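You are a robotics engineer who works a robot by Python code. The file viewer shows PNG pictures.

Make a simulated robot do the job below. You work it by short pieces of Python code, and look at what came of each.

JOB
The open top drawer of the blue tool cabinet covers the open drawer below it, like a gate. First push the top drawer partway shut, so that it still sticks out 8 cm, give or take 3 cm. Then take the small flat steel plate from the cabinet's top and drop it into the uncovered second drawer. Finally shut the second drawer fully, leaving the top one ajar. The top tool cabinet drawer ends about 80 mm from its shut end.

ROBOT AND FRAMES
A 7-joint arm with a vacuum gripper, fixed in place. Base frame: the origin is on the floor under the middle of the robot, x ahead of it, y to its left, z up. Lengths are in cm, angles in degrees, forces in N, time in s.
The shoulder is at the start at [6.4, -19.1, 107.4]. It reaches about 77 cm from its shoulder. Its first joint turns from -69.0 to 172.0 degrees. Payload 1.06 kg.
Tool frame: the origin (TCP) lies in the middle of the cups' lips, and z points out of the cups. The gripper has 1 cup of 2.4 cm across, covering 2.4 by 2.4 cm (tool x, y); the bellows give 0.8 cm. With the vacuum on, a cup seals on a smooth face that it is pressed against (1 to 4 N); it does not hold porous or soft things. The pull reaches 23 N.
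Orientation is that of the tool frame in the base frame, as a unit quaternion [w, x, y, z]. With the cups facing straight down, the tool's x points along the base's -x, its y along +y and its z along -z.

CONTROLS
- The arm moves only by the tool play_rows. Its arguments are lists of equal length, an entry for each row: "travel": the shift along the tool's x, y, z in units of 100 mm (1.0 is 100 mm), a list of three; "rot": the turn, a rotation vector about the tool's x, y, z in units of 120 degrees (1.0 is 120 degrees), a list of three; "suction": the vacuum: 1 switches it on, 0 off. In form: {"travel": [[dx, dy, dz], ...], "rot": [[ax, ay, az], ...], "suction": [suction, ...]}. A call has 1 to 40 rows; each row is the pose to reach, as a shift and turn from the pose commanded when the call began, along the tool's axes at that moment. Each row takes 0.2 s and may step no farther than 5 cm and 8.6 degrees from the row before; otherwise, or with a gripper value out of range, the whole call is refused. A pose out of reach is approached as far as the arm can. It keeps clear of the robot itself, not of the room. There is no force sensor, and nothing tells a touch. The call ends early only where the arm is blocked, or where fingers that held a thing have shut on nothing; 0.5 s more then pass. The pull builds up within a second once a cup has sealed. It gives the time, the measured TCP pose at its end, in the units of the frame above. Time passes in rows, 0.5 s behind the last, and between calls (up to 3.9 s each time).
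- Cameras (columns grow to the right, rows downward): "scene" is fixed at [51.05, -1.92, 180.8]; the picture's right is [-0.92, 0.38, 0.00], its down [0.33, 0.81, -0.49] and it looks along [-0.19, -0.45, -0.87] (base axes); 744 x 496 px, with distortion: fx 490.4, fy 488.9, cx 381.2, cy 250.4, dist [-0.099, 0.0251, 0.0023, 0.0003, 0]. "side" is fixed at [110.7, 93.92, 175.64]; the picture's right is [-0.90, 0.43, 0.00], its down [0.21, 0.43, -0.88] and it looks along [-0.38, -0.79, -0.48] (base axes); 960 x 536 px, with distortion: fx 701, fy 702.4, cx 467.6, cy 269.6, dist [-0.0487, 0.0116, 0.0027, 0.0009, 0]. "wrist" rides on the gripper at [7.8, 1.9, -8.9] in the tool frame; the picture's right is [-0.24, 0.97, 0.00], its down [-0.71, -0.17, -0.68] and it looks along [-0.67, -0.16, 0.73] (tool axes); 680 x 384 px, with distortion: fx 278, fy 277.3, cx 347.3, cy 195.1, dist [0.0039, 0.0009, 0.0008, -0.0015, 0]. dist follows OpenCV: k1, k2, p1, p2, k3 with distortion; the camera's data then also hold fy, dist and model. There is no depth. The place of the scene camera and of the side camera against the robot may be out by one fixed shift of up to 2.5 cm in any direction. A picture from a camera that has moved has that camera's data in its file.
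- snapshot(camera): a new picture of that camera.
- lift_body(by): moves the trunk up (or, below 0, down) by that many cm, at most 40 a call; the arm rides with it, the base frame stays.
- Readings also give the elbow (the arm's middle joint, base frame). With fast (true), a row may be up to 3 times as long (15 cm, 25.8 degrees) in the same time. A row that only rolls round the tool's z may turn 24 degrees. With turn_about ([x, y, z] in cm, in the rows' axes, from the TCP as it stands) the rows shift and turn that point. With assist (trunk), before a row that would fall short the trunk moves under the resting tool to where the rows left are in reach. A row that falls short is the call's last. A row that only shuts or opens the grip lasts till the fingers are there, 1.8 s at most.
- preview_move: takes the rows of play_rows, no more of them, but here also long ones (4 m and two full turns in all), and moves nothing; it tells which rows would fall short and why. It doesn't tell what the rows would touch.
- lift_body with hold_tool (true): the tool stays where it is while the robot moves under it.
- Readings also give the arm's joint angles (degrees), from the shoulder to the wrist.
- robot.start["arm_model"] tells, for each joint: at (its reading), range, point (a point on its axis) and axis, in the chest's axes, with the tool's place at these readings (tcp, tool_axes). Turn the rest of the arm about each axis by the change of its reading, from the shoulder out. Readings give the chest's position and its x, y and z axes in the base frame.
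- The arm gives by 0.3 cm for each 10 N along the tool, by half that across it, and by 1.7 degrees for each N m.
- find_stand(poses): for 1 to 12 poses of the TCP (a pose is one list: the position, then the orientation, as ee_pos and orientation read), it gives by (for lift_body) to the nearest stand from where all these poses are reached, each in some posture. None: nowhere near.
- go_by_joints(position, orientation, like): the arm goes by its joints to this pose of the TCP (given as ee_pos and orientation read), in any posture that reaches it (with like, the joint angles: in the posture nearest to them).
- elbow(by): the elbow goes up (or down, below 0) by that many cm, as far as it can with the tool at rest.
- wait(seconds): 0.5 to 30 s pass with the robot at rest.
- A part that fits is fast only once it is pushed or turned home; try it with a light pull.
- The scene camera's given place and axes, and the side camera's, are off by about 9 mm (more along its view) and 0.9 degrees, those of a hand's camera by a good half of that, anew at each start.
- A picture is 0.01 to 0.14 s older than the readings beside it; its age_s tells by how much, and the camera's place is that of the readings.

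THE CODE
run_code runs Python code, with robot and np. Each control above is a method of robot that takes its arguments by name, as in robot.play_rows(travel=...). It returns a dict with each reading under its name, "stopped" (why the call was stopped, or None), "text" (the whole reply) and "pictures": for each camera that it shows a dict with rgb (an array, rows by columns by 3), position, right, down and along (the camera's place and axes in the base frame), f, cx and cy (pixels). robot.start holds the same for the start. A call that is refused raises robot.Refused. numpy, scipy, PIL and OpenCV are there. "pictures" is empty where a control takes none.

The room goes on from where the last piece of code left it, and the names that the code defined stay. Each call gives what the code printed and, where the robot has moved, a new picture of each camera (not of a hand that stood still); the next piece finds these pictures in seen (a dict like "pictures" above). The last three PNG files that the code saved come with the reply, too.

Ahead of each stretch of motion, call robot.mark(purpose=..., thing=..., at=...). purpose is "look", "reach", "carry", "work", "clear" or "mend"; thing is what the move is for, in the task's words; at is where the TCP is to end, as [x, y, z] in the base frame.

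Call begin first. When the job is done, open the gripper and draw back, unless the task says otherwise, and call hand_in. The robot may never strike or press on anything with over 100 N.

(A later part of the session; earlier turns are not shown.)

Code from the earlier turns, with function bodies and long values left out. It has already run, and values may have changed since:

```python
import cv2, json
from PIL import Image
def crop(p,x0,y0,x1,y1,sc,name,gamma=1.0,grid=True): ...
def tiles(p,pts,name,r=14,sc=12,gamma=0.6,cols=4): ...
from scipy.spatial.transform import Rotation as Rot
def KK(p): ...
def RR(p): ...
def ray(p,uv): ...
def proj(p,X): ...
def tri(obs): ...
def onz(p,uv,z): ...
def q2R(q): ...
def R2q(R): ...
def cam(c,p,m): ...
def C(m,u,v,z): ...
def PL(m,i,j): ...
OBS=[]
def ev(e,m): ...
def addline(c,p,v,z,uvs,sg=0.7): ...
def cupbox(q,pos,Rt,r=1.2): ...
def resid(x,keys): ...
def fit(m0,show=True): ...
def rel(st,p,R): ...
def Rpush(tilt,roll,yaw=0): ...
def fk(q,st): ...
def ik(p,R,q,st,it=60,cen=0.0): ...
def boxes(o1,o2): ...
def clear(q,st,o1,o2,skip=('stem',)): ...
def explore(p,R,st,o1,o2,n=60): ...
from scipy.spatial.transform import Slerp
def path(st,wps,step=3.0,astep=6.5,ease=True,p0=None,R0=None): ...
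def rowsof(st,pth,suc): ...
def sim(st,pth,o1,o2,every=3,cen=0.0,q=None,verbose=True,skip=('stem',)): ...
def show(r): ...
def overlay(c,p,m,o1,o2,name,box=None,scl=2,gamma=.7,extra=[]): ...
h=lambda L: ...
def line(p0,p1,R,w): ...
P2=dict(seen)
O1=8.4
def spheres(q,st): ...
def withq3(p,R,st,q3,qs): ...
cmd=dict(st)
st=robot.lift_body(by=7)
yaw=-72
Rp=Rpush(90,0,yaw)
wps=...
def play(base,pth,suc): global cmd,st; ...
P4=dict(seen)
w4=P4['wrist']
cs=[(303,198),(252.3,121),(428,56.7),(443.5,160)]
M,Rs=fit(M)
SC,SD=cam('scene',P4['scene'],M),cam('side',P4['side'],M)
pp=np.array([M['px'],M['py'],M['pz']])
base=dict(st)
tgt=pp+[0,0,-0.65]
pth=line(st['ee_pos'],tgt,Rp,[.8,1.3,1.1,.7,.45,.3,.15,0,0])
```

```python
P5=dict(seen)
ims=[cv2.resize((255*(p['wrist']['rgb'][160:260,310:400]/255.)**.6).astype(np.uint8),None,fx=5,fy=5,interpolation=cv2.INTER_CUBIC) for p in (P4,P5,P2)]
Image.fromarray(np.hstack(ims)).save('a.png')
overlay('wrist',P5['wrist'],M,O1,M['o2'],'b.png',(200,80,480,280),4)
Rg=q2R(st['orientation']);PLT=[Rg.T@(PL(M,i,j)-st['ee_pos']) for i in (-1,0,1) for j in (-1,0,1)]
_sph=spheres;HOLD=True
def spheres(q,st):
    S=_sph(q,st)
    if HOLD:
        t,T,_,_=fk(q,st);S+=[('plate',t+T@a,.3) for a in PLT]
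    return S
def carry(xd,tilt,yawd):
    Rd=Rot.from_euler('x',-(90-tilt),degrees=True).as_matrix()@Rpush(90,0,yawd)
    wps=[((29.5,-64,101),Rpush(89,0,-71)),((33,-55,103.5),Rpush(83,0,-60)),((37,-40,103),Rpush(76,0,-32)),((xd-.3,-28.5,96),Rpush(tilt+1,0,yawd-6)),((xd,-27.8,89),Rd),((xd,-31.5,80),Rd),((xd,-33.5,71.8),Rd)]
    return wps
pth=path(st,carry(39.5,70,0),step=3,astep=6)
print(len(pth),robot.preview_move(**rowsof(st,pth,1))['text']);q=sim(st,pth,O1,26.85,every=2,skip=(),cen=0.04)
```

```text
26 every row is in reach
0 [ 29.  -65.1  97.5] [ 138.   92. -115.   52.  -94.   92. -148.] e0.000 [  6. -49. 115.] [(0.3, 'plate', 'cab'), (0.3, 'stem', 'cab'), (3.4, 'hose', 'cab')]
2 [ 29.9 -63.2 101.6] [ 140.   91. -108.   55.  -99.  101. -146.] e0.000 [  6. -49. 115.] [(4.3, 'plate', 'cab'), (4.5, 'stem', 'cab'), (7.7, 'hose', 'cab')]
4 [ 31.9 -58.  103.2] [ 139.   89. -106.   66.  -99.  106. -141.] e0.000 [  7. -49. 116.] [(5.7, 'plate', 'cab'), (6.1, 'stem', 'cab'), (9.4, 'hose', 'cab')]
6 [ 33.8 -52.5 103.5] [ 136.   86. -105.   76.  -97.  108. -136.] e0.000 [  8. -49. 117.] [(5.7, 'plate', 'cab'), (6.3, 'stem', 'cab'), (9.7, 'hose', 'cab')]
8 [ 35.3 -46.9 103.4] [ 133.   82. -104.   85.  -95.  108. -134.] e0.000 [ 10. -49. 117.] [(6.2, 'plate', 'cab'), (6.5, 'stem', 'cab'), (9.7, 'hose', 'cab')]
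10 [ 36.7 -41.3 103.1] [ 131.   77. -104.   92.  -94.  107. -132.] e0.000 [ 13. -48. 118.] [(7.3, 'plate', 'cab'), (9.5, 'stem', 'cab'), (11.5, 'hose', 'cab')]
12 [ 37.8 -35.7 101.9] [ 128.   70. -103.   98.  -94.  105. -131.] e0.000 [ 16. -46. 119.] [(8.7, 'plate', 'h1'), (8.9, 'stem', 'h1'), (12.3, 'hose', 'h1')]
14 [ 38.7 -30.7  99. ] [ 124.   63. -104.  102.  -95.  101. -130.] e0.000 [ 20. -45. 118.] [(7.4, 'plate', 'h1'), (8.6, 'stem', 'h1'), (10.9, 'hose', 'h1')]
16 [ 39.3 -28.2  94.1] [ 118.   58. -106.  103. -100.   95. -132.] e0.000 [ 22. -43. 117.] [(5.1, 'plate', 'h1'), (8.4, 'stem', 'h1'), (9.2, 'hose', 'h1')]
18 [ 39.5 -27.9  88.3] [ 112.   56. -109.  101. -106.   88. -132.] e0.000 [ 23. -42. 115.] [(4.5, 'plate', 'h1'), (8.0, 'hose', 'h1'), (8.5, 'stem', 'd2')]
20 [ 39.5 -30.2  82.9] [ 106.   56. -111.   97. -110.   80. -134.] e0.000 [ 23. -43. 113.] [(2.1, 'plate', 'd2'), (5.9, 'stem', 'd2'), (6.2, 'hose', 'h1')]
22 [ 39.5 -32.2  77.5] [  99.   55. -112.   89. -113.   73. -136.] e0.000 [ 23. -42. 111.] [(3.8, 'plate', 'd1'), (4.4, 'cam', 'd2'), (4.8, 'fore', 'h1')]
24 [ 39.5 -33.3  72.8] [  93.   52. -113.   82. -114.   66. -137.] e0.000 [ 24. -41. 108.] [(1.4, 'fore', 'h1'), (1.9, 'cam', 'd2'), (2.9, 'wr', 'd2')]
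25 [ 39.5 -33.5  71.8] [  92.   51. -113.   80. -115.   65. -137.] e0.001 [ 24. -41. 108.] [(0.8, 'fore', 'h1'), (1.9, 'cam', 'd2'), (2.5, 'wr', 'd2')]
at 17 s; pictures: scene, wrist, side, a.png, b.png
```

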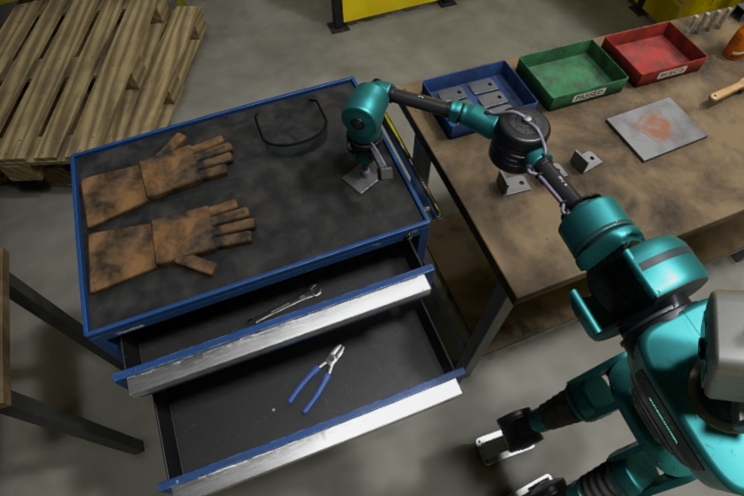

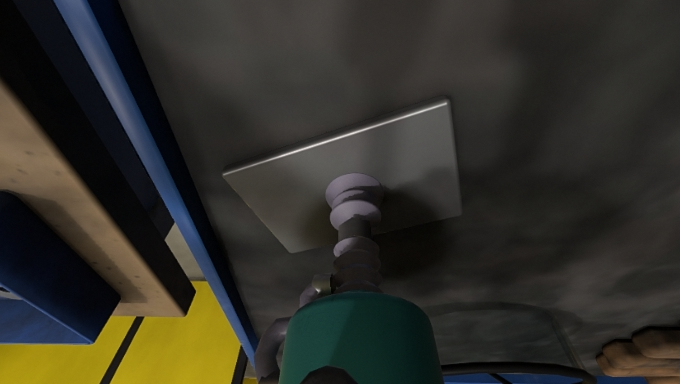

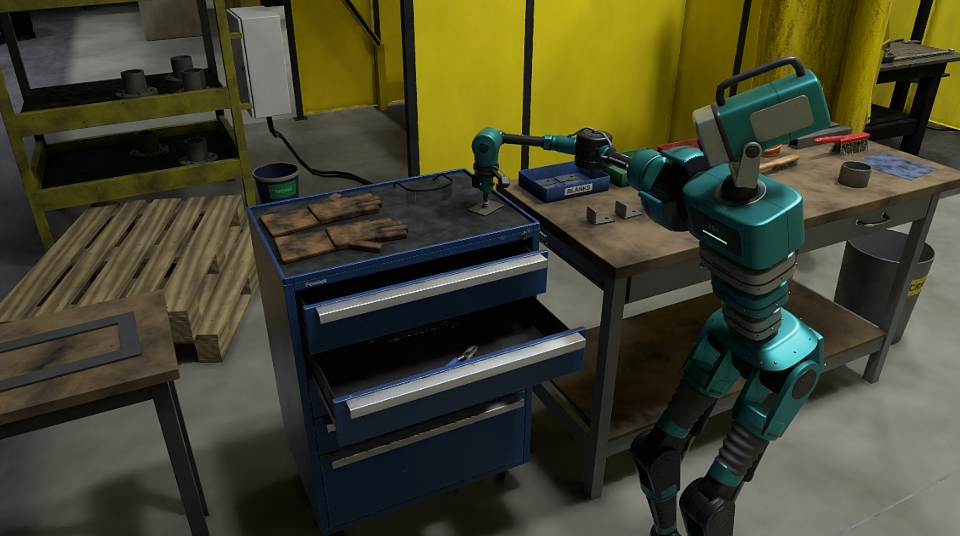

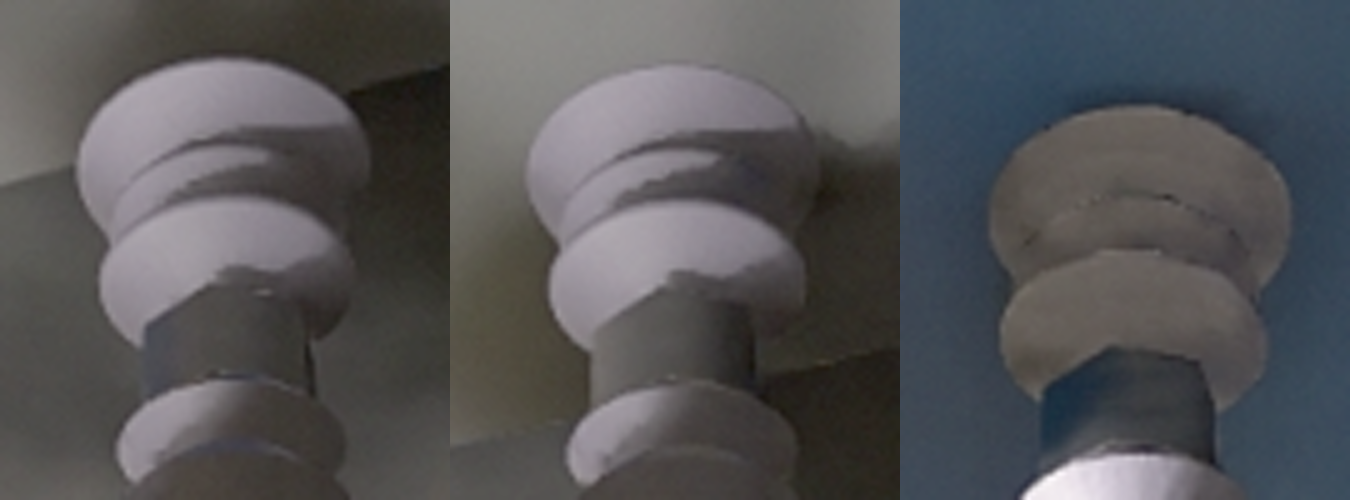

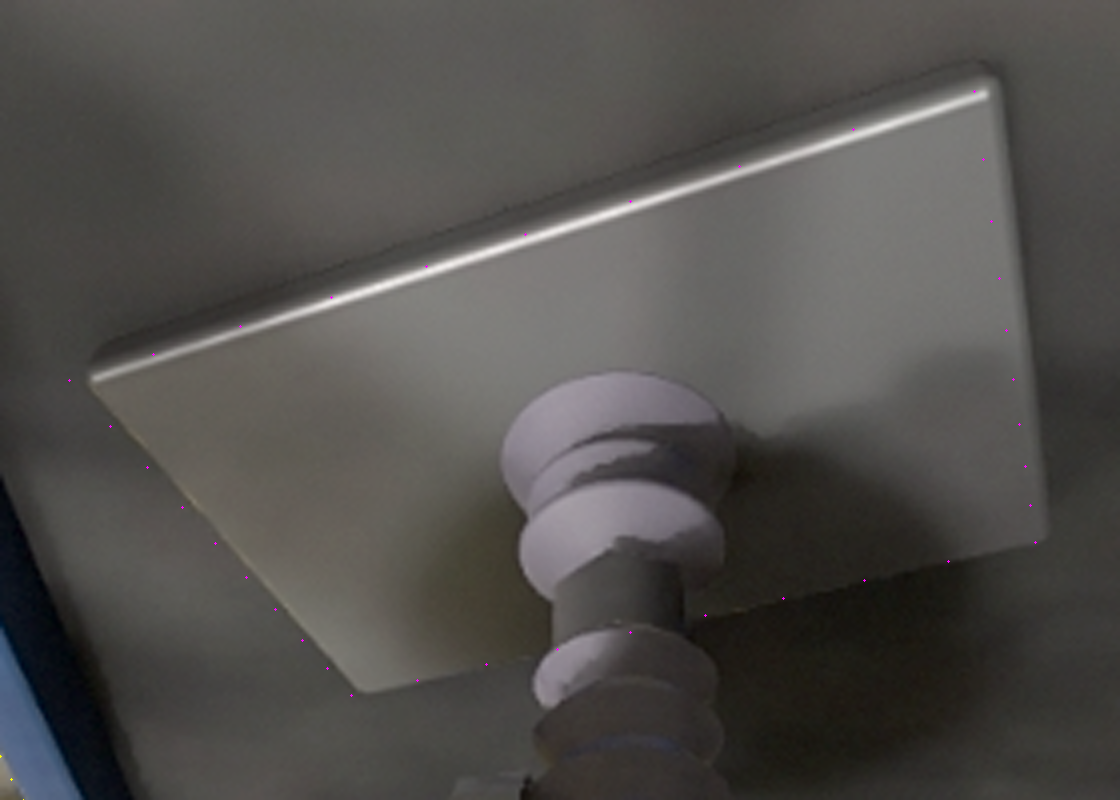

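```python
p0=np.array(cmd['ee_pos'])
robot.mark(purpose='reach',thing='small flat steel plate',at=[float(a) for a in p0+[0,0,-.3]])
play(cmd,line(p0,p0+[0,0,-.6],Rp,[1,1,0,0]),1)
P6=st['pictures'] if st['pictures'] else {'wrist':robot.snapshot(camera='wrist')['pictures']['wrist']}
pth=path(cmd,[((28.8,-65.3,98.3),Rp),((29.8,-63.5,101.3),Rpush(89,0,-71))],step=2.0)
robot.mark(purpose='carry',thing='small flat steel plate',at=[29.8,-63.5,101.3])
play(cmd,pth,1)
crop(P6['wrist'],200,80,480,280,3,'a.png',.6)
```

```text
None time_s: 18.0
ee_pos: [28.93, -65.25, 96.09]
orientation: [0.003, 0.589, 0.808, 0.0]
joint angles: [138.1, 92.6, -117.7, 51.6, -91.6, 89.7, -148.6]
elbow: [5.7, -49.47, 114.6]
joints allow a turn about the tool's z of: [320.0, -20.0]
trunk travel left (down, up): [-43.9, 5.4]
chest position: [2.09, 0.15, 115.75]
chest axes: [[0.9435, -0.0003, -0.3313], [0.0, 1.0, -0.0009], [0.3313, 0.0008, 0.9435]]
None time_s: 19.7
ee_pos: [30.04, -63.37, 101.35]
orientation: [-0.002, 0.582, 0.813, -0.008]
joint angles: [140.9, 91.5, -108.7, 55.6, -98.9, 100.5, -145.4]
elbow: [6.26, -49.37, 115.45]
joints allow a turn about the tool's z of: [310.0, -20.0]
trunk travel left (down, up): [-43.9, 5.4]
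chest position: [2.29, -0.04, 115.7]
chest axes: [[0.9431, 0.0001, -0.3325], [0.0, 1.0, 0.0002], [0.3325, -0.0002, 0.9431]]
at 20 s; pictures: scene, wrist, side, a.png
```

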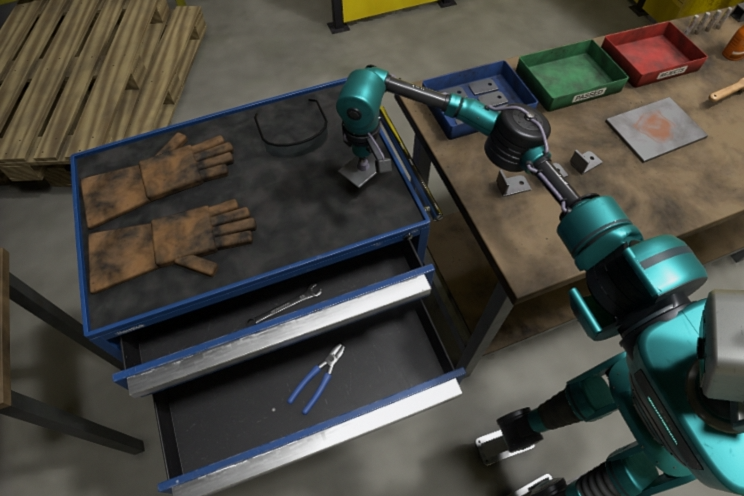

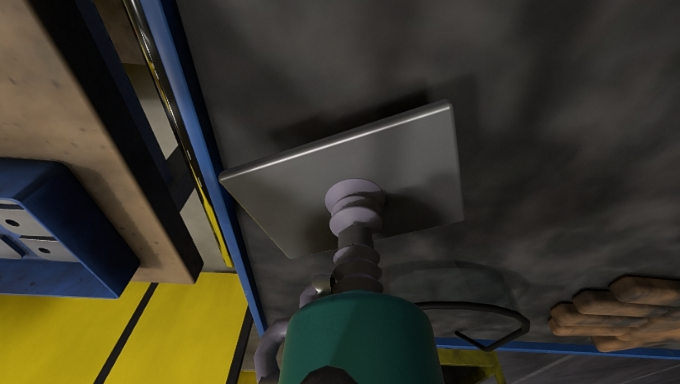

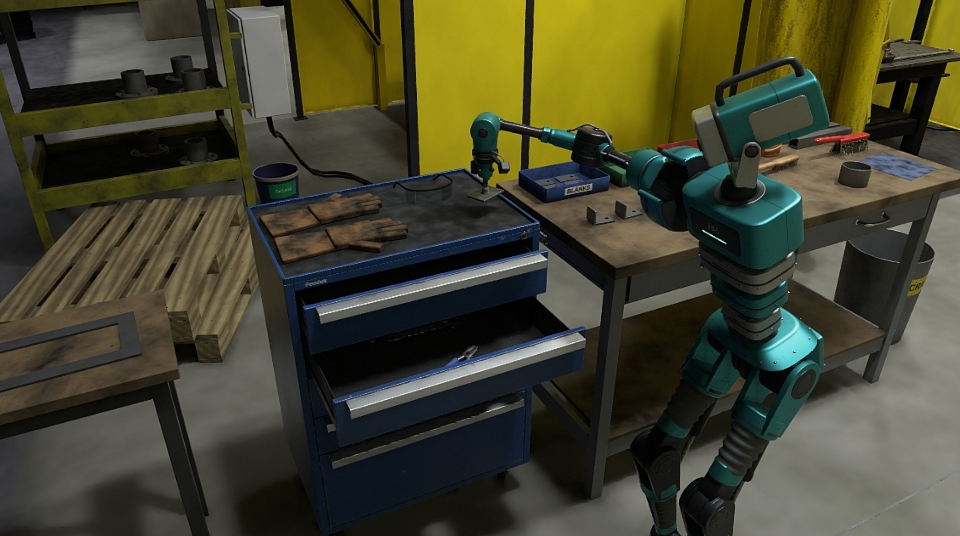

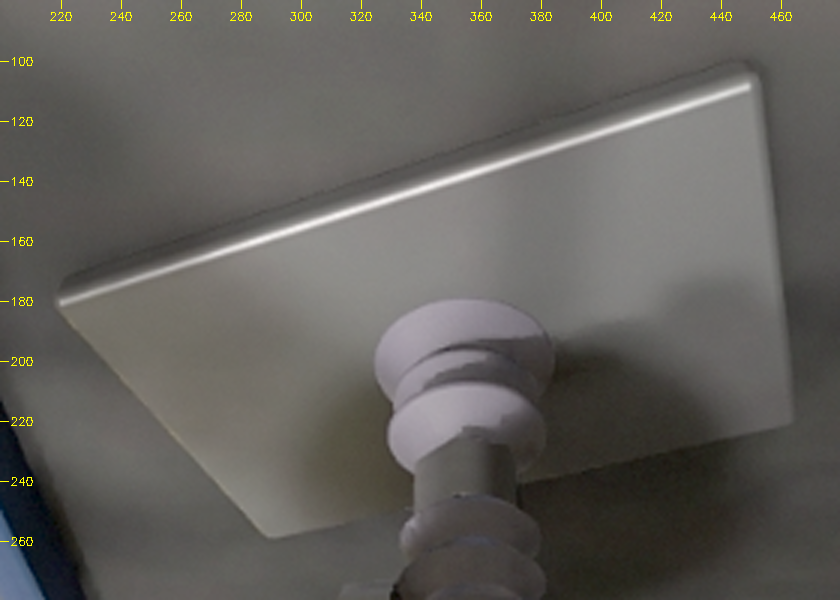

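```python
import itertools
def Rdrop(tx,ty,yw): return Rot.from_euler('y',ty,degrees=True).as_matrix()@Rot.from_euler('x',-tx,degrees=True).as_matrix()@Rpush(90,0,yw)
res=[]
for x,y,z,tx,ty,yw in itertools.product((40,),(-31.5,-32.5,-33.5),(72.5,73.5),(15,20,25),(0,10),(10,20)):
    R=Rdrop(tx,ty,yw);qq,e=withq3(np.array([x,y,z]),R,st,-112,q);c=clear(qq,st,O1,26.85,())
    low=min((np.array([x,y,z])+R@a)[2] for a in PLT)
    res.append((c[0][0],x,y,z,tx,ty,yw,round(low,1),qq.round(),c))
for z in (72.5,73.5):
    for r in sorted([r for r in res if r[3]==z],key=lambda r:-r[0])[:6]: print(r)
```

```text
(1.8, 40, -32.5, 72.5, 20, 0, 10, np.float64(70.9), array([  92.,   50., -112.,   81., -115.,   67., -146.]), [(1.8, 'fore', 'h1'), (2.1, 'wr', 'd2'), (2.6, 'cam', 'd2')])
(1.8, 40, -32.5, 72.5, 20, 0, 20, np.float64(70.8), array([  92.,   50., -112.,   81., -115.,   67., -156.]), [(1.8, 'fore', 'h1'), (2.1, 'wr', 'd2'), (3.1, 'box', 'd2')])
(1.8, 40, -33.5, 72.5, 25, 0, 10, np.float64(70.5), array([  92.,   49., -112.,   81., -118.,   70., -144.]), [(1.8, 'wr', 'd2'), (2.1, 'fore', 'h1'), (2.7, 'cam', 'd2')])
(1.8, 40, -33.5, 72.5, 25, 0, 20, np.float64(70.4), array([  92.,   49., -112.,   81., -118.,   70., -154.]), [(1.8, 'wr', 'd2'), (2.1, 'fore', 'h1'), (3.4, 'box', 'd2')])
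(1.7, 40, -33.5, 72.5, 25, 10, 10, np.float64(70.2), array([  92.,   45., -112.,   72., -110.,   75., -155.]), [(1.7, 'wr', 'd2'), (1.8, 'fore', 'h1'), (3.2, 'cam', 'd2')])
(1.7, 40, -33.5, 72.5, 25, 10, 20, np.float64(70.3), array([  92.,   45., -112.,   72., -110.,   75., -165.]), [(1.7, 'wr', 'd2'), (1.8, 'fore', 'h1'), (3.4, 'box', 'd2')])
(2.5, 40, -33.5, 73.5, 25, 0, 10, np.float64(71.5), array([  93.,   50., -112.,   82., -118.,   72., -144.]), [(2.5, 'wr', 'd2'), (2.6, 'fore', 'h1'), (3.0, 'cam', 'd2')])
(2.5, 40, -33.5, 73.5, 25, 0, 20, np.float64(71.4), array([  93.,   50., -112.,   82., -118.,   72., -154.]), [(2.5, 'wr', 'd2'), (2.6, 'fore', 'h1'), (3.5, 'box', 'd2')])
(2.3, 40, -32.5, 73.5, 20, 0, 10, np.float64(71.9), array([  94.,   51., -112.,   83., -114.,   68., -146.]), [(2.3, 'fore', 'h1'), (2.8, 'wr', 'd2'), (3.0, 'cam', 'd2')])
(2.3, 40, -32.5, 73.5, 20, 0, 20, np.float64(71.8), array([  94.,   51., -112.,   83., -114.,   68., -156.]), [(2.3, 'fore', 'h1'), (2.8, 'wr', 'd2'), (3.1, 'box', 'd2')])
(2.2, 40, -31.5, 73.5, 20, 0, 10, np.float64(71.9), array([  94.,   50., -112.,   83., -114.,   69., -145.]), [(2.2, 'cam', 'd2'), (2.2, 'wr', 'd2'), (2.5, 'box', 'd2')])
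(2.2, 40, -33.5, 73.5, 25, 10, 10, np.float64(71.2), array([  93.,   46., -112.,   74., -109.,   76., -154.]), [(2.2, 'fore', 'h1'), (2.4, 'wr', 'd2'), (3.7, 'cam', 'd2')])
at 20 s; pictures: none, as the robot has not moved
```

```python
Rd=Rdrop(24,0,10)
wps=[((33,-55,103),Rdrop(6,0,-58)),((37,-41,102),Rdrop(14,0,-32)),((39.5,-30.5,96.5),Rdrop(20,0,-8)),((40,-29.3,90.5),Rdrop(23,0,3)),((40,-31.5,83),Rd)]
pth=path(cmd,wps,step=3,astep=6)
fin=line((40,-31.5,83),(40,-33.2,73.2),Rd,[.5,1,1,1,1,.6,.3])
print(len(pth),robot.preview_move(**rowsof(cmd,pth+fin,1))['text']);q=sim(st,pth+fin,O1,26.85,every=2,skip=(),cen=0.04)
robot.mark(purpose='carry',thing='small flat steel plate',at=[40,-31.5,83])
play(cmd,pth,1)
q=sim(st,fin,O1,26.85,every=2,skip=(),cen=0.06)
```

```text
20 every row is in reach
0 [ 30.1 -62.7 101.6] [ 140.   92. -107.   58.  -99.  101. -145.] e0.000 [  6. -49. 115.] [(4.3, 'plate', 'cab'), (4.4, 'stem', 'cab'), (7.6, 'hose', 'cab')]
2 [ 31.8 -58.4 102.7] [ 139.   93. -104.   71. -100.  102. -140.] e0.000 [  6. -49. 115.] [(5.2, 'plate', 'cab'), (5.5, 'stem', 'cab'), (8.7, 'hose', 'cab')]
4 [ 33.6 -53.  103. ] [ 137.   92. -103.   83. -100.  102. -136.] e0.000 [  6. -49. 115.] [(5.3, 'plate', 'cab'), (5.8, 'stem', 'cab'), (9.1, 'hose', 'cab')]
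6 [ 35.2 -47.5 102.7] [ 134.   88. -103.   92.  -99.  102. -133.] e0.000 [  8. -49. 116.] [(5.7, 'plate', 'cab'), (5.7, 'stem', 'cab'), (8.9, 'hose', 'cab')]
8 [ 36.7 -42.1 102.1] [ 131.   82. -103.   99.  -99.  102. -131.] e0.000 [ 11. -49. 117.] [(6.5, 'plate', 'cab'), (8.3, 'stem', 'cab'), (10.3, 'hose', 'cab')]
10 [ 38.  -36.7 100.9] [ 128.   74. -103.  103.  -98.  101. -130.] e0.000 [ 15. -47. 118.] [(7.7, 'plate', 'h1'), (7.7, 'stem', 'h1'), (11.2, 'hose', 'h1')]
12 [ 39.1 -31.9  98.2] [ 123.   65. -104.  104.  -99.   99. -130.] e0.000 [ 19. -45. 118.] [(6.6, 'plate', 'h1'), (7.2, 'stem', 'h1'), (9.7, 'hose', 'h1')]
14 [ 39.8 -29.7  93.9] [ 118.   59. -106.  103. -103.   95. -134.] e0.000 [ 22. -44. 117.] [(3.9, 'plate', 'h1'), (6.9, 'stem', 'h1'), (7.9, 'hose', 'h1')]
16 [ 40.  -29.5  88.3] [ 112.   56. -110.  100. -108.   90. -138.] e0.000 [ 23. -43. 115.] [(2.8, 'plate', 'h1'), (6.6, 'hose', 'h1'), (7.0, 'stem', 'h1')]
18 [ 40.  -31.   83.8] [ 107.   55. -112.   97. -112.   84. -143.] e0.000 [ 24. -42. 113.] [(3.0, 'plate', 'd2'), (5.5, 'hose', 'h1'), (6.6, 'body', 'h1')]
20 [ 40.  -31.7  82.1] [ 105.   55. -112.   95. -113.   82. -143.] e0.000 [ 24. -42. 113.] [(3.1, 'plate', 'd2'), (5.4, 'hose', 'h1'), (6.4, 'body', 'h1')]
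22 [ 40.  -32.3  78.5] [ 101.   53. -113.   90. -115.   77. -143.] e0.000 [ 24. -42. 111.] [(3.3, 'plate', 'd1'), (4.6, 'box', 'd2'), (5.1, 'body', 'd2')]
24 [ 40.  -32.9  74.8] [  96.   51. -113.   85. -116.   72. -144.] e0.000 [ 24. -41. 109.] [(3.4, 'cam', 'd2'), (3.4, 'wr', 'd2'), (3.5, 'fore', 'h1')]
26 [ 40.  -33.2  73.2] [  94.   50. -113.   82. -117.   70. -144.] e0.000 [ 25. -41. 108.] [(2.3, 'wr', 'd2'), (2.5, 'fore', 'h1'), (2.8, 'cam', 'd2')]
None time_s: 24.0
ee_pos: [40.06, -31.46, 82.88]
orientation: [-0.018, -0.087, 0.974, -0.206]
joint angles: [114.3, 51.8, -124.5, 94.5, -107.3, 76.4, -141.6]
elbow: [24.77, -41.49, 115.53]
joints allow a turn about the tool's z of: [320.0, -30.0]
trunk travel left (down, up): [-43.9, 5.4]
chest position: [2.13, -0.04, 115.9]
chest axes: [[0.9443, 0.0001, -0.3291], [0.0, 1.0, 0.0001], [0.3291, -0.0001, 0.9443]]
0 [ 40.  -31.7  82.1] [ 113.   52. -124.   94. -108.   76. -141.] e0.000 [ 25. -41. 115.] [(3.1, 'plate', 'd2'), (5.4, 'hose', 'h1'), (6.4, 'body', 'h1')]
2 [ 40.  -32.3  78.5] [ 107.   50. -124.   89. -110.   72. -141.] e0.000 [ 25. -41. 113.] [(3.3, 'plate', 'd1'), (4.6, 'box', 'd2'), (5.1, 'body', 'd2')]
4 [ 40.  -32.9  74.8] [ 102.   48. -123.   84. -112.   67. -142.] e0.000 [ 26. -40. 111.] [(3.4, 'cam', 'd2'), (3.4, 'wr', 'd2'), (3.7, 'box', 'd2')]
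6 [ 40.  -33.2  73.2] [  99.   47. -122.   81. -113.   66. -142.] e0.000 [ 26. -40. 110.] [(2.3, 'wr', 'd2'), (2.8, 'cam', 'd2'), (3.0, 'fore', 'h1')]
at 24 s; pictures: scene, wrist, side
```

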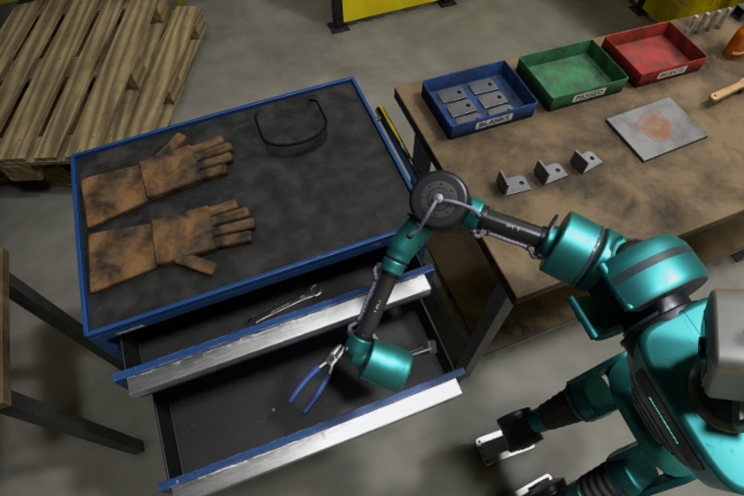

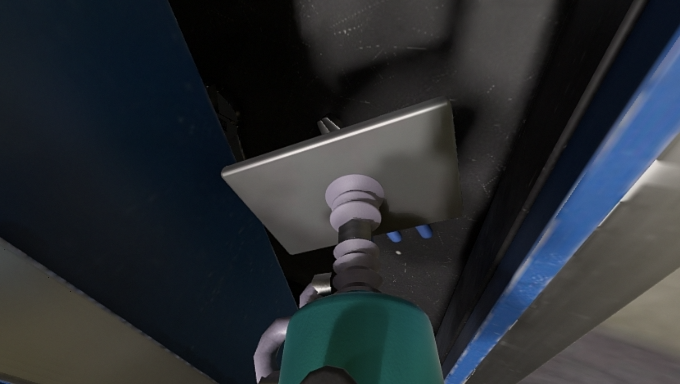

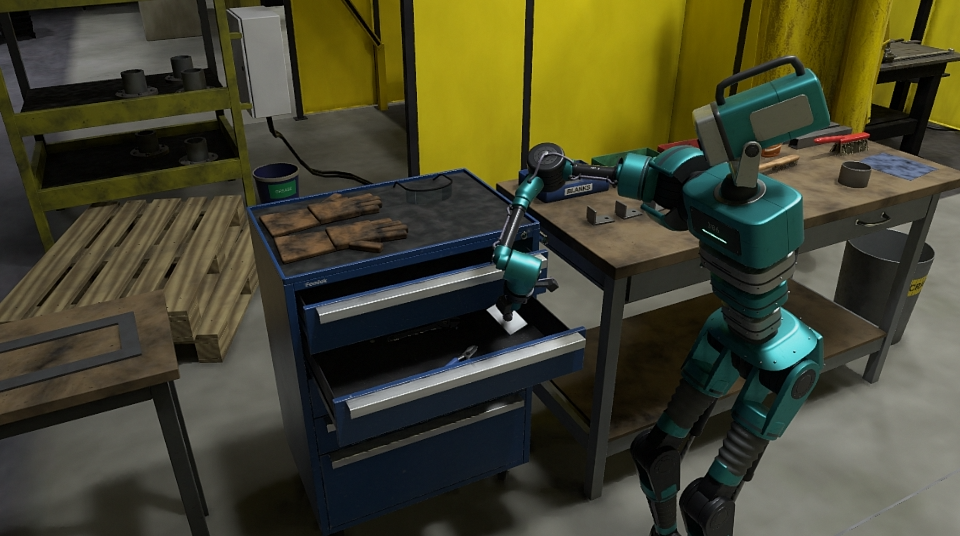

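```python
pd=(39.3,-33.4,73.0)
fin=line(cmd['ee_pos'],pd,Rd,[.5,1,1,1,1,.6,.3])
robot.mark(purpose='carry',thing='small flat steel plate',at=list(pd))
play(cmd,fin,1)
print(clear(st['joint angles'],st,O1,26.85,()))
if st['stopped'] is None and np.linalg.norm(np.array(st['ee_pos'])-pd)<1:
    robot.mark(purpose='clear',thing='small flat steel plate',at=list(pd))
    play(cmd,[(np.array(pd),Rd)]*2,0)
```

```text
None time_s: 25.7
ee_pos: [39.35, -33.48, 72.88]
orientation: [-0.018, -0.087, 0.974, -0.207]
joint angles: [98.7, 47.9, -122.7, 82.2, -113.5, 65.5, -141.2]
elbow: [25.2, -40.06, 109.73]
joints allow a turn about the tool's z of: [330.0, -30.0]
trunk travel left (down, up): [-43.9, 5.4]
chest position: [2.13, -0.04, 115.9]
chest axes: [[0.9443, 0.0001, -0.329], [0.0, 1.0, 0.0002], [0.329, -0.0002, 0.9443]]
[(2.3, 'wr', 'd2'), (2.8, 'cam', 'd2s'), (2.8, 'fore', 'h1')]
None time_s: 26.7
ee_pos: [39.37, -33.46, 72.9]
orientation: [-0.017, -0.087, 0.974, -0.207]
joint angles: [98.7, 47.9, -122.7, 82.2, -113.4, 65.5, -141.3]
elbow: [25.48, -39.88, 109.75]
joints allow a turn about the tool's z of: [330.0, -30.0]
trunk travel left (down, up): [-43.9, 5.4]
chest position: [2.12, -0.02, 115.9]
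chest axes: [[0.9444, 0.0, -0.3289], [0.0, 1.0, 0.0], [0.3289, 0.0, 0.9444]]
at 27 s; pictures: scene, wrist, side
```

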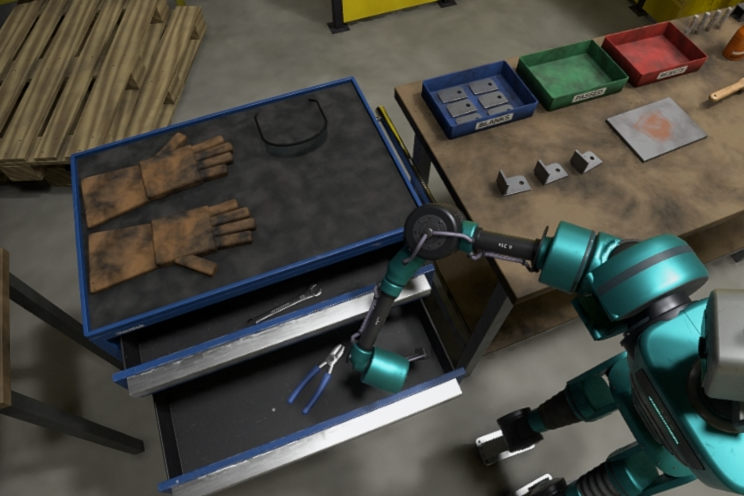

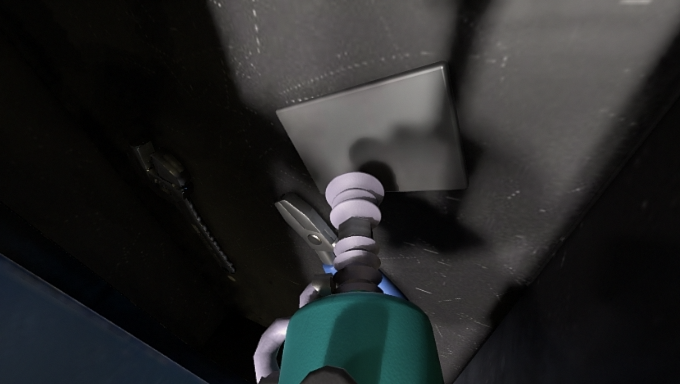

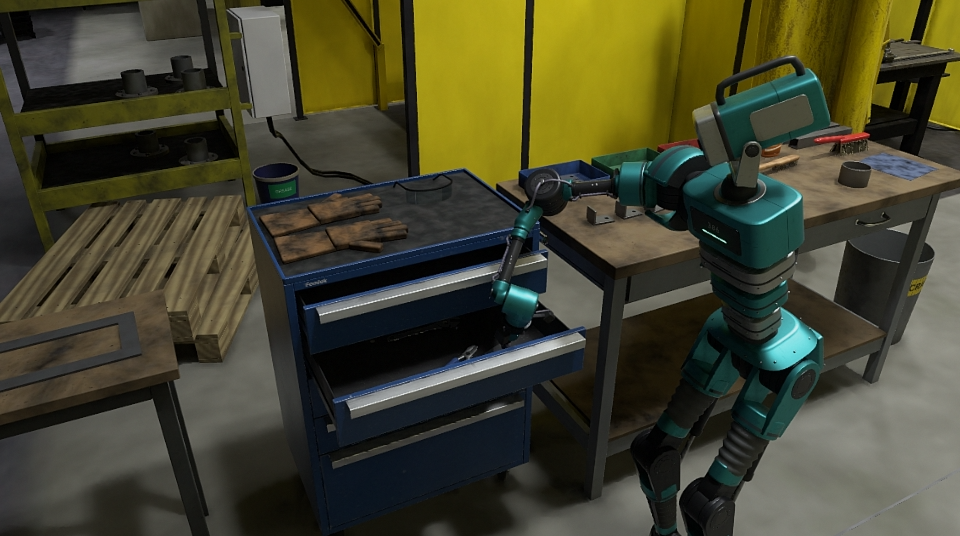

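```python
HOLD=False
xp=44.3;R2=Rpush(13,0,0)
wps=[((39.7,-31,80),Rdrop(28,0,8)),((41,-23,85),Rdrop(42,0,5)),((42.3,-15.3,82),Rdrop(55,0,3)),((43.3,-15,76),Rdrop(65,0,1)),((xp,-20.3,72.8),Rpush(15,0,1))]
pth=path(cmd,wps,step=3,astep=6)
psh=line((xp,-20.3,72.8),(xp,-50.4,72.8),R2,[1]*15)
print(len(pth),robot.preview_move(**rowsof(cmd,pth+psh,0))['text']);q=sim(st,pth,O1,26.85,every=1,skip=(),cen=0.04)
q=sim(st,psh,O1,lambda p:max(-.3,min(26.85,p[1]-M['cy']+.3)),every=2,cen=0.06,q=q,skip=('stem','hose','box','body'))
```

```text
16 every row is in reach
0 [ 39.3 -33.3  73.9] [ 100.   49. -122.   84. -113.   67. -141.] e0.000 [ 25. -40. 110.] [(2.8, 'wr', 'd2'), (3.1, 'cam', 'd2'), (3.3, 'fore', 'h1')]
1 [ 39.4 -32.9  75.7] [ 102.   49. -122.   87. -113.   70. -140.] e0.000 [ 25. -41. 111.] [(3.8, 'cam', 'd2'), (3.9, 'box', 'd2'), (4.0, 'wr', 'd2')]
2 [ 39.5 -31.9  78.4] [ 105.   49. -121.   90. -113.   75. -138.] e0.000 [ 25. -40. 112.] [(4.0, 'box', 'd2'), (4.5, 'body', 'd2'), (5.1, 'cam', 'd2')]
3 [ 39.8 -30.5  80.7] [ 108.   48. -121.   93. -113.   81. -134.] e0.000 [ 26. -40. 113.] [(4.5, 'box', 'd2'), (4.8, 'body', 'd2'), (4.9, 'stem', 'd2')]
4 [ 40.1 -28.5  82.6] [ 109.   44. -120.   94. -112.   86. -130.] e0.000 [ 28. -38. 114.] [(4.1, 'stem', 'd2'), (5.3, 'box', 'd2'), (5.4, 'body', 'd2')]
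5 [ 40.5 -26.1  84.1] [ 110.   38. -119.   93. -111.   92. -126.] e0.000 [ 29. -36. 114.] [(3.8, 'stem', 'd2'), (6.4, 'box', 'd2'), (6.5, 'body', 'd2')]
6 [ 40.9 -23.5  85. ] [ 109.   32. -119.   90. -110.   97. -123.] e0.000 [ 31. -33. 114.] [(4.3, 'stem', 'd2'), (7.0, 'box', 'h2'), (7.1, 'body', 'h2')]
7 [ 41.3 -20.8  84.7] [ 108.   25. -119.   86. -110.  101. -120.] e0.000 [ 32. -29. 113.] [(4.0, 'stem', 'h2'), (6.8, 'body', 'h2'), (6.8, 'box', 'h2')]
8 [ 41.7 -18.1  84. ] [ 105.   18. -119.   80. -109.  104. -118.] e0.000 [ 33. -26. 112.] [(3.4, 'stem', 'h2'), (7.1, 'body', 'h2'), (7.1, 'box', 'h2')]
9 [ 42.1 -15.7  82.7] [ 102.   10. -120.   71. -110.  106. -118.] e0.000 [ 34. -22. 110.] [(3.7, 'stem', 'h2'), (7.1, 'hose', 'h2'), (7.7, 'body', 'h2')]
10 [ 42.6 -15.1  80.4] [  98.    5. -123.   62. -112.  107. -119.] e0.000 [ 33. -19. 108.] [(3.3, 'stem', 'h2'), (6.0, 'hose', 'h2'), (7.1, 'body', 'h2')]
11 [ 43.  -15.   77.6] [  93.   -0. -125.   51. -114.  107. -121.] e0.000 [ 32. -17. 105.] [(3.4, 'stem', 'h2'), (5.3, 'hose', 'h2'), (6.9, 'body', 'h2')]
12 [ 43.5 -15.4  75.1] [  86.   -6. -128.   36. -118.  106. -126.] e0.000 [ 31. -14. 102.] [(3.6, 'stem', 'h2'), (5.2, 'hose', 'h2'), (6.7, 'body', 'h2')]
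13 [ 44.  -17.6  73.6] [  82.   -8. -130.   27. -121.  104. -129.] e0.000 [ 29. -13. 100.] [(3.0, 'stem', 'h2'), (3.3, 'hose', 'h2'), (4.9, 'body', 'h2')]
14 [ 44.2 -19.4  73. ] [  80.   -8. -132.   23. -123.  102. -131.] e0.000 [ 29. -13.  99.] [(2.1, 'hose', 'h2'), (2.5, 'stem', 'd2'), (3.7, 'body', 'h2')]
15 [ 44.3 -20.3  72.8] [  79.   -8. -132.   22. -124.  102. -131.] e0.001 [ 29. -13.  99.] [(1.6, 'hose', 'h2'), (1.6, 'stem', 'd2'), (3.2, 'body', 'h2')]
0 [ 44.3 -22.3  72.8] [  78.   -7. -132.   20. -125.  102. -132.] e0.000 [ 29. -14.  98.] [(4.9, 'wr', 'h2'), (5.8, 'cam', 'h2'), (9.4, 'fore', 'h2')]
2 [ 44.3 -26.3  72.8] [  81.    0. -133.   29. -125.  101. -129.] e0.000 [ 30. -17.  99.] [(4.8, 'wr', 'h2'), (5.7, 'cam', 'h2'), (9.4, 'fore', 'h2')]
4 [ 44.3 -30.3  72.8] [  83.    6. -133.   34. -126.   98. -128.] e0.000 [ 30. -20. 100.] [(4.8, 'wr', 'h2'), (5.7, 'cam', 'h2'), (9.7, 'fore', 'h2')]
6 [ 44.3 -34.3  72.8] [  83.   11. -134.   36. -127.   95. -128.] e0.000 [ 30. -23. 100.] [(4.8, 'wr', 'h2'), (5.7, 'cam', 'h2'), (9.7, 'elb', 'h1')]
8 [ 44.3 -38.4  72.8] [  84.   15. -134.   37. -128.   92. -128.] e0.000 [ 30. -25. 101.] [(4.8, 'wr', 'h2'), (5.7, 'cam', 'h2'), (8.0, 'elb', 'h1')]
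10 [ 44.3 -42.4  72.8] [  83.   19. -134.   35. -130.   88. -130.] e0.000 [ 29. -27. 101.] [(4.8, 'wr', 'h2'), (5.7, 'cam', 'h2'), (6.4, 'elb', 'h1')]
12 [ 44.3 -46.4  72.8] [  82.   22. -134.   32. -131.   83. -132.] e0.000 [ 29. -28. 100.] [(4.2, 'fore', 'h1'), (4.3, 'wr', 'd1'), (5.1, 'elb', 'h1')]
14 [ 44.3 -50.4  72.8] [  80.   23. -132.   25. -132.   77. -136.] e0.000 [ 28. -29. 100.] [(1.8, 'wr', 'd1'), (2.0, 'fore', 'h1'), (3.9, 'elb', 'h1')]
at 27 s; pictures: scene, wrist, side
```

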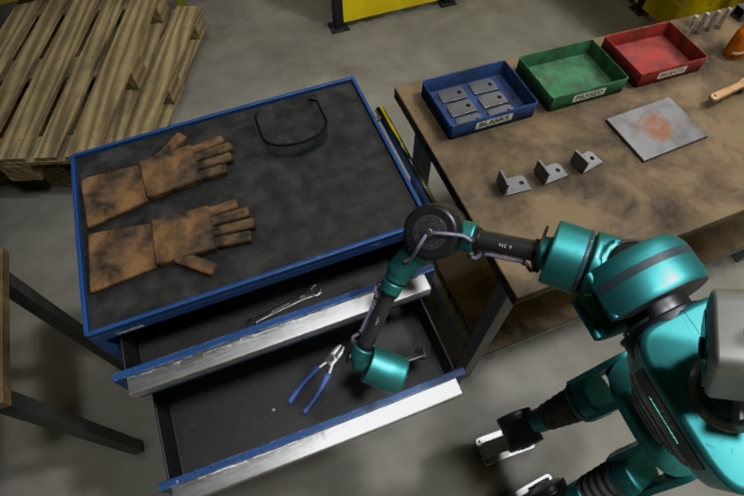

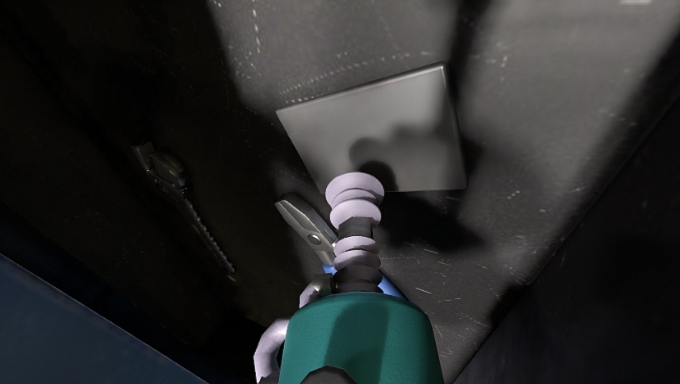

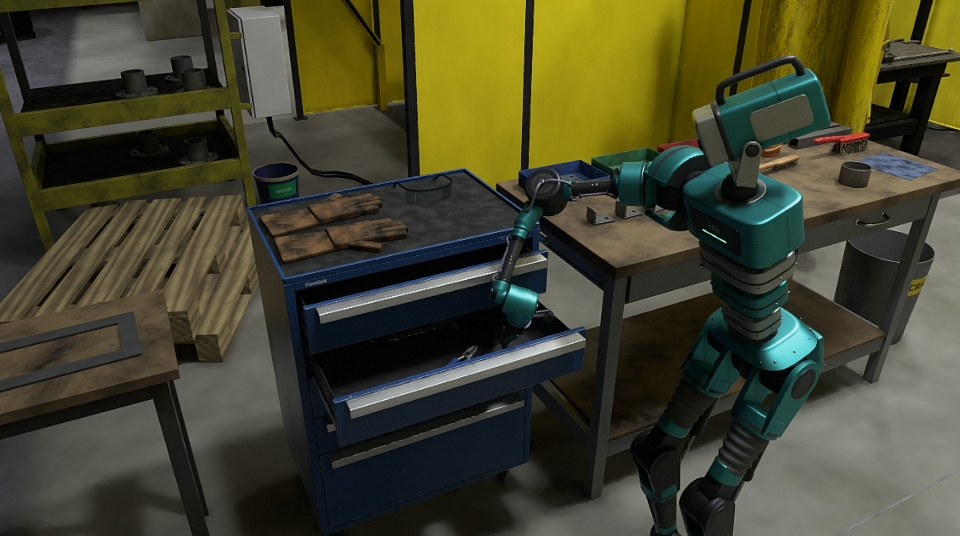

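```python
wps=[((39.7,-31,80),Rdrop(28,0,8)),((41,-23,85),Rdrop(42,0,5)),((42.3,-15,82.2),Rdrop(55,0,3)),((43.3,-14.8,76),Rdrop(65,0,1)),((xp,-20,72.8),Rpush(15,0,1))]
pth=path(cmd,wps,step=3,astep=6)
robot.mark(purpose='reach',thing='second drawer of the blue tool cabinet',at=[xp,-20,72.8])
play(cmd,pth,0)
P7=dict(st['pictures']) if st['pictures'] else None
```

```text
None time_s: 30.4
ee_pos: [44.42, -19.85, 72.75]
orientation: [0.004, -0.008, 0.794, -0.608]
joint angles: [77.9, -8.6, -127.9, 19.8, -128.1, 102.2, -132.6]
elbow: [28.22, -12.66, 98.09]
joints allow a turn about the tool's z of: [300.0, -40.0]
trunk travel left (down, up): [-43.9, 5.4]
chest position: [2.11, -0.01, 115.91]
chest axes: [[0.9445, 0.0, -0.3286], [0.0, 1.0, -0.0001], [0.3286, 0.0001, 0.9445]]
at 30 s; pictures: scene, wrist, side
```

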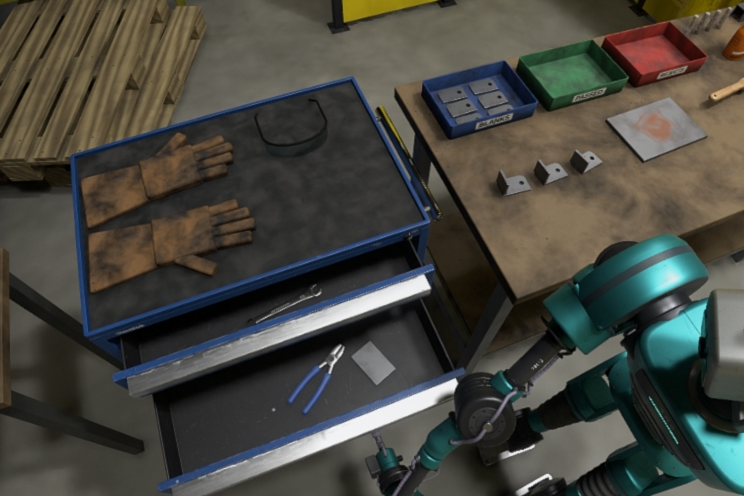

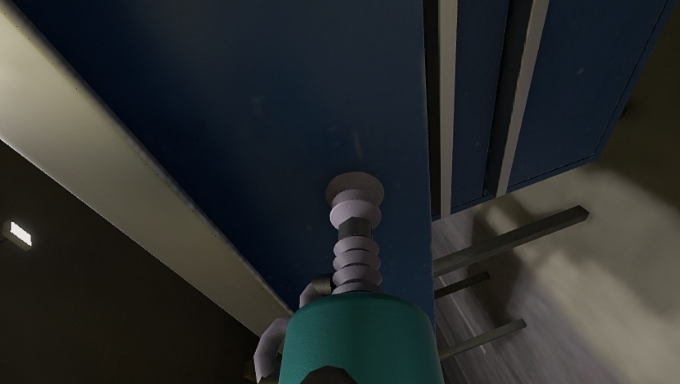

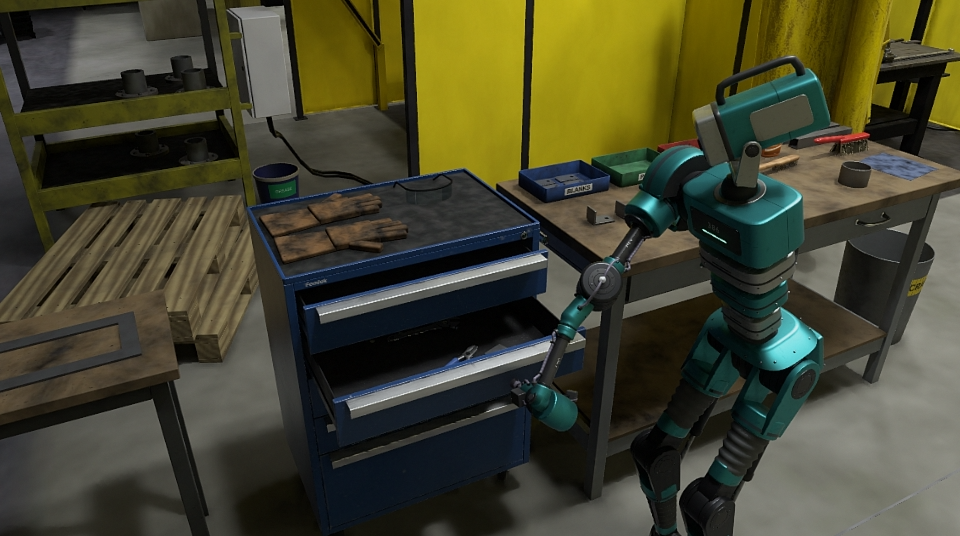

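```python
def lineR(p0,p1,Ra,Rb,w):
    w=np.cumsum(w)/np.sum(w);sl=Slerp([0,1],Rot.from_matrix([Ra,Rb]));return [(np.array(p0)+(np.array(p1)-np.array(p0))*f,sl(min(f,1)).as_matrix()) for f in w]
R2=Rpush(11,0,0)
pth=lineR(cmd['ee_pos'],(xp,-46,72.7),Rpush(15,0,1),R2,[.6,.8,.6,.6,.8,1.1]+[1.4]*14+[1.1,.8,.4])
fin=line((xp,-46,72.7),(xp,-50.5,72.7),R2,[1]*4)
print(robot.preview_move(**rowsof(cmd,pth+fin,0))['text'])
robot.mark(purpose='work',thing='second drawer of the blue tool cabinet',at=[xp,-46,72.7])
play(cmd,pth,0)
o2f=lambda p:max(-.3,min(26.85,p[1]-M['cy']+.5))
q=sim(st,fin,O1,o2f,every=1,cen=0.06,skip=('stem','hose','box','body'))
```

```text
every row is in reach
None time_s: 35.5
ee_pos: [44.44, -45.69, 72.65]
orientation: [-0.002, -0.002, 0.772, -0.636]
joint angles: [80.2, 20.2, -129.8, 29.1, -135.5, 84.8, -133.2]
elbow: [28.53, -27.65, 99.51]
joints allow a turn about the tool's z of: [310.0, -40.0]
trunk travel left (down, up): [-43.9, 5.4]
chest position: [2.25, -0.1, 115.76]
chest axes: [[0.9439, -0.0001, -0.3301], [0.0, 1.0, -0.0003], [0.3301, 0.0003, 0.9439]]
0 [ 44.3 -47.1  72.7] [  80.   22. -130.   29. -136.   83. -133.] e0.001 [ 28. -28. 100.] [(3.8, 'fore', 'h1'), (4.2, 'wr', 'd1'), (4.5, 'elb', 'h1')]
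1 [ 44.3 -48.2  72.7] [  80.   22. -130.   28. -136.   82. -134.] e0.001 [ 28. -29.  99.] [(3.2, 'fore', 'h1'), (3.4, 'wr', 'd1'), (4.2, 'elb', 'h1')]
2 [ 44.3 -49.4  72.7] [  79.   23. -129.   25. -137.   80. -135.] e0.000 [ 28. -29.  99.] [(2.8, 'fore', 'h1'), (2.8, 'wr', 'd1'), (3.9, 'elb', 'h1')]
3 [ 44.3 -50.5  72.7] [  78.   23. -129.   23. -137.   78. -136.] e0.000 [ 28. -29.  99.] [(2.2, 'wr', 'd1'), (2.3, 'fore', 'h1'), (3.7, 'elb', 'h1')]
at 35 s; pictures: scene, wrist, side
```

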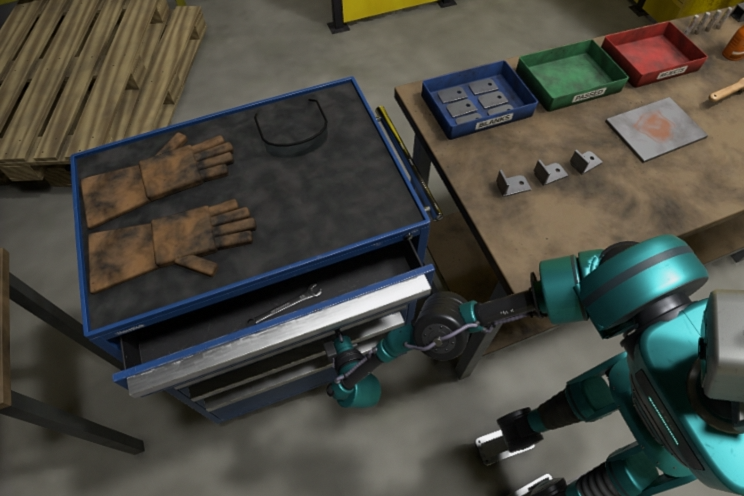

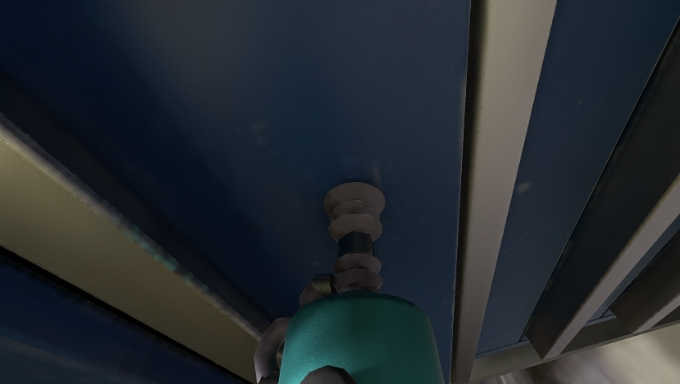

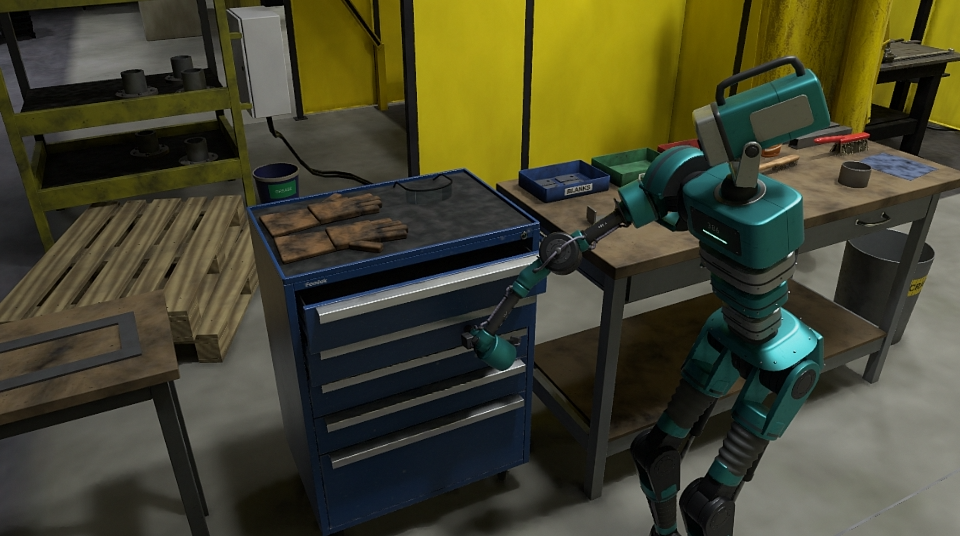

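```python
P8=dict(seen)
pitch=M['z1']-M['z2']
def exl(v0):
    ex=[]
    for k in (1,2,3):
        z=M['z2']-k*pitch
        for v,zz in ((v0+M['hd'],z-M['ht']),(v0+M['hd'],z-M['ht']-M['hl']),(v0,z)):
            for u in range(-29,29,10): ex.append((C(M,u,v,zz),C(M,min(u+9,29),v,zz)))
    return ex
overlay('wrist',P8['wrist'],M,O1,3.6,'a.png',extra=exl(0),gamma=.6)
overlay('side',P8['side'],M,O1,3.6,'b.png',(290,240,570,480),5,extra=[],gamma=.6)
crop(P8['wrist'],420,0,680,384,3,'c.png',.55)
```

```text
at 35 s; pictures: a.png, b.png, c.png
```

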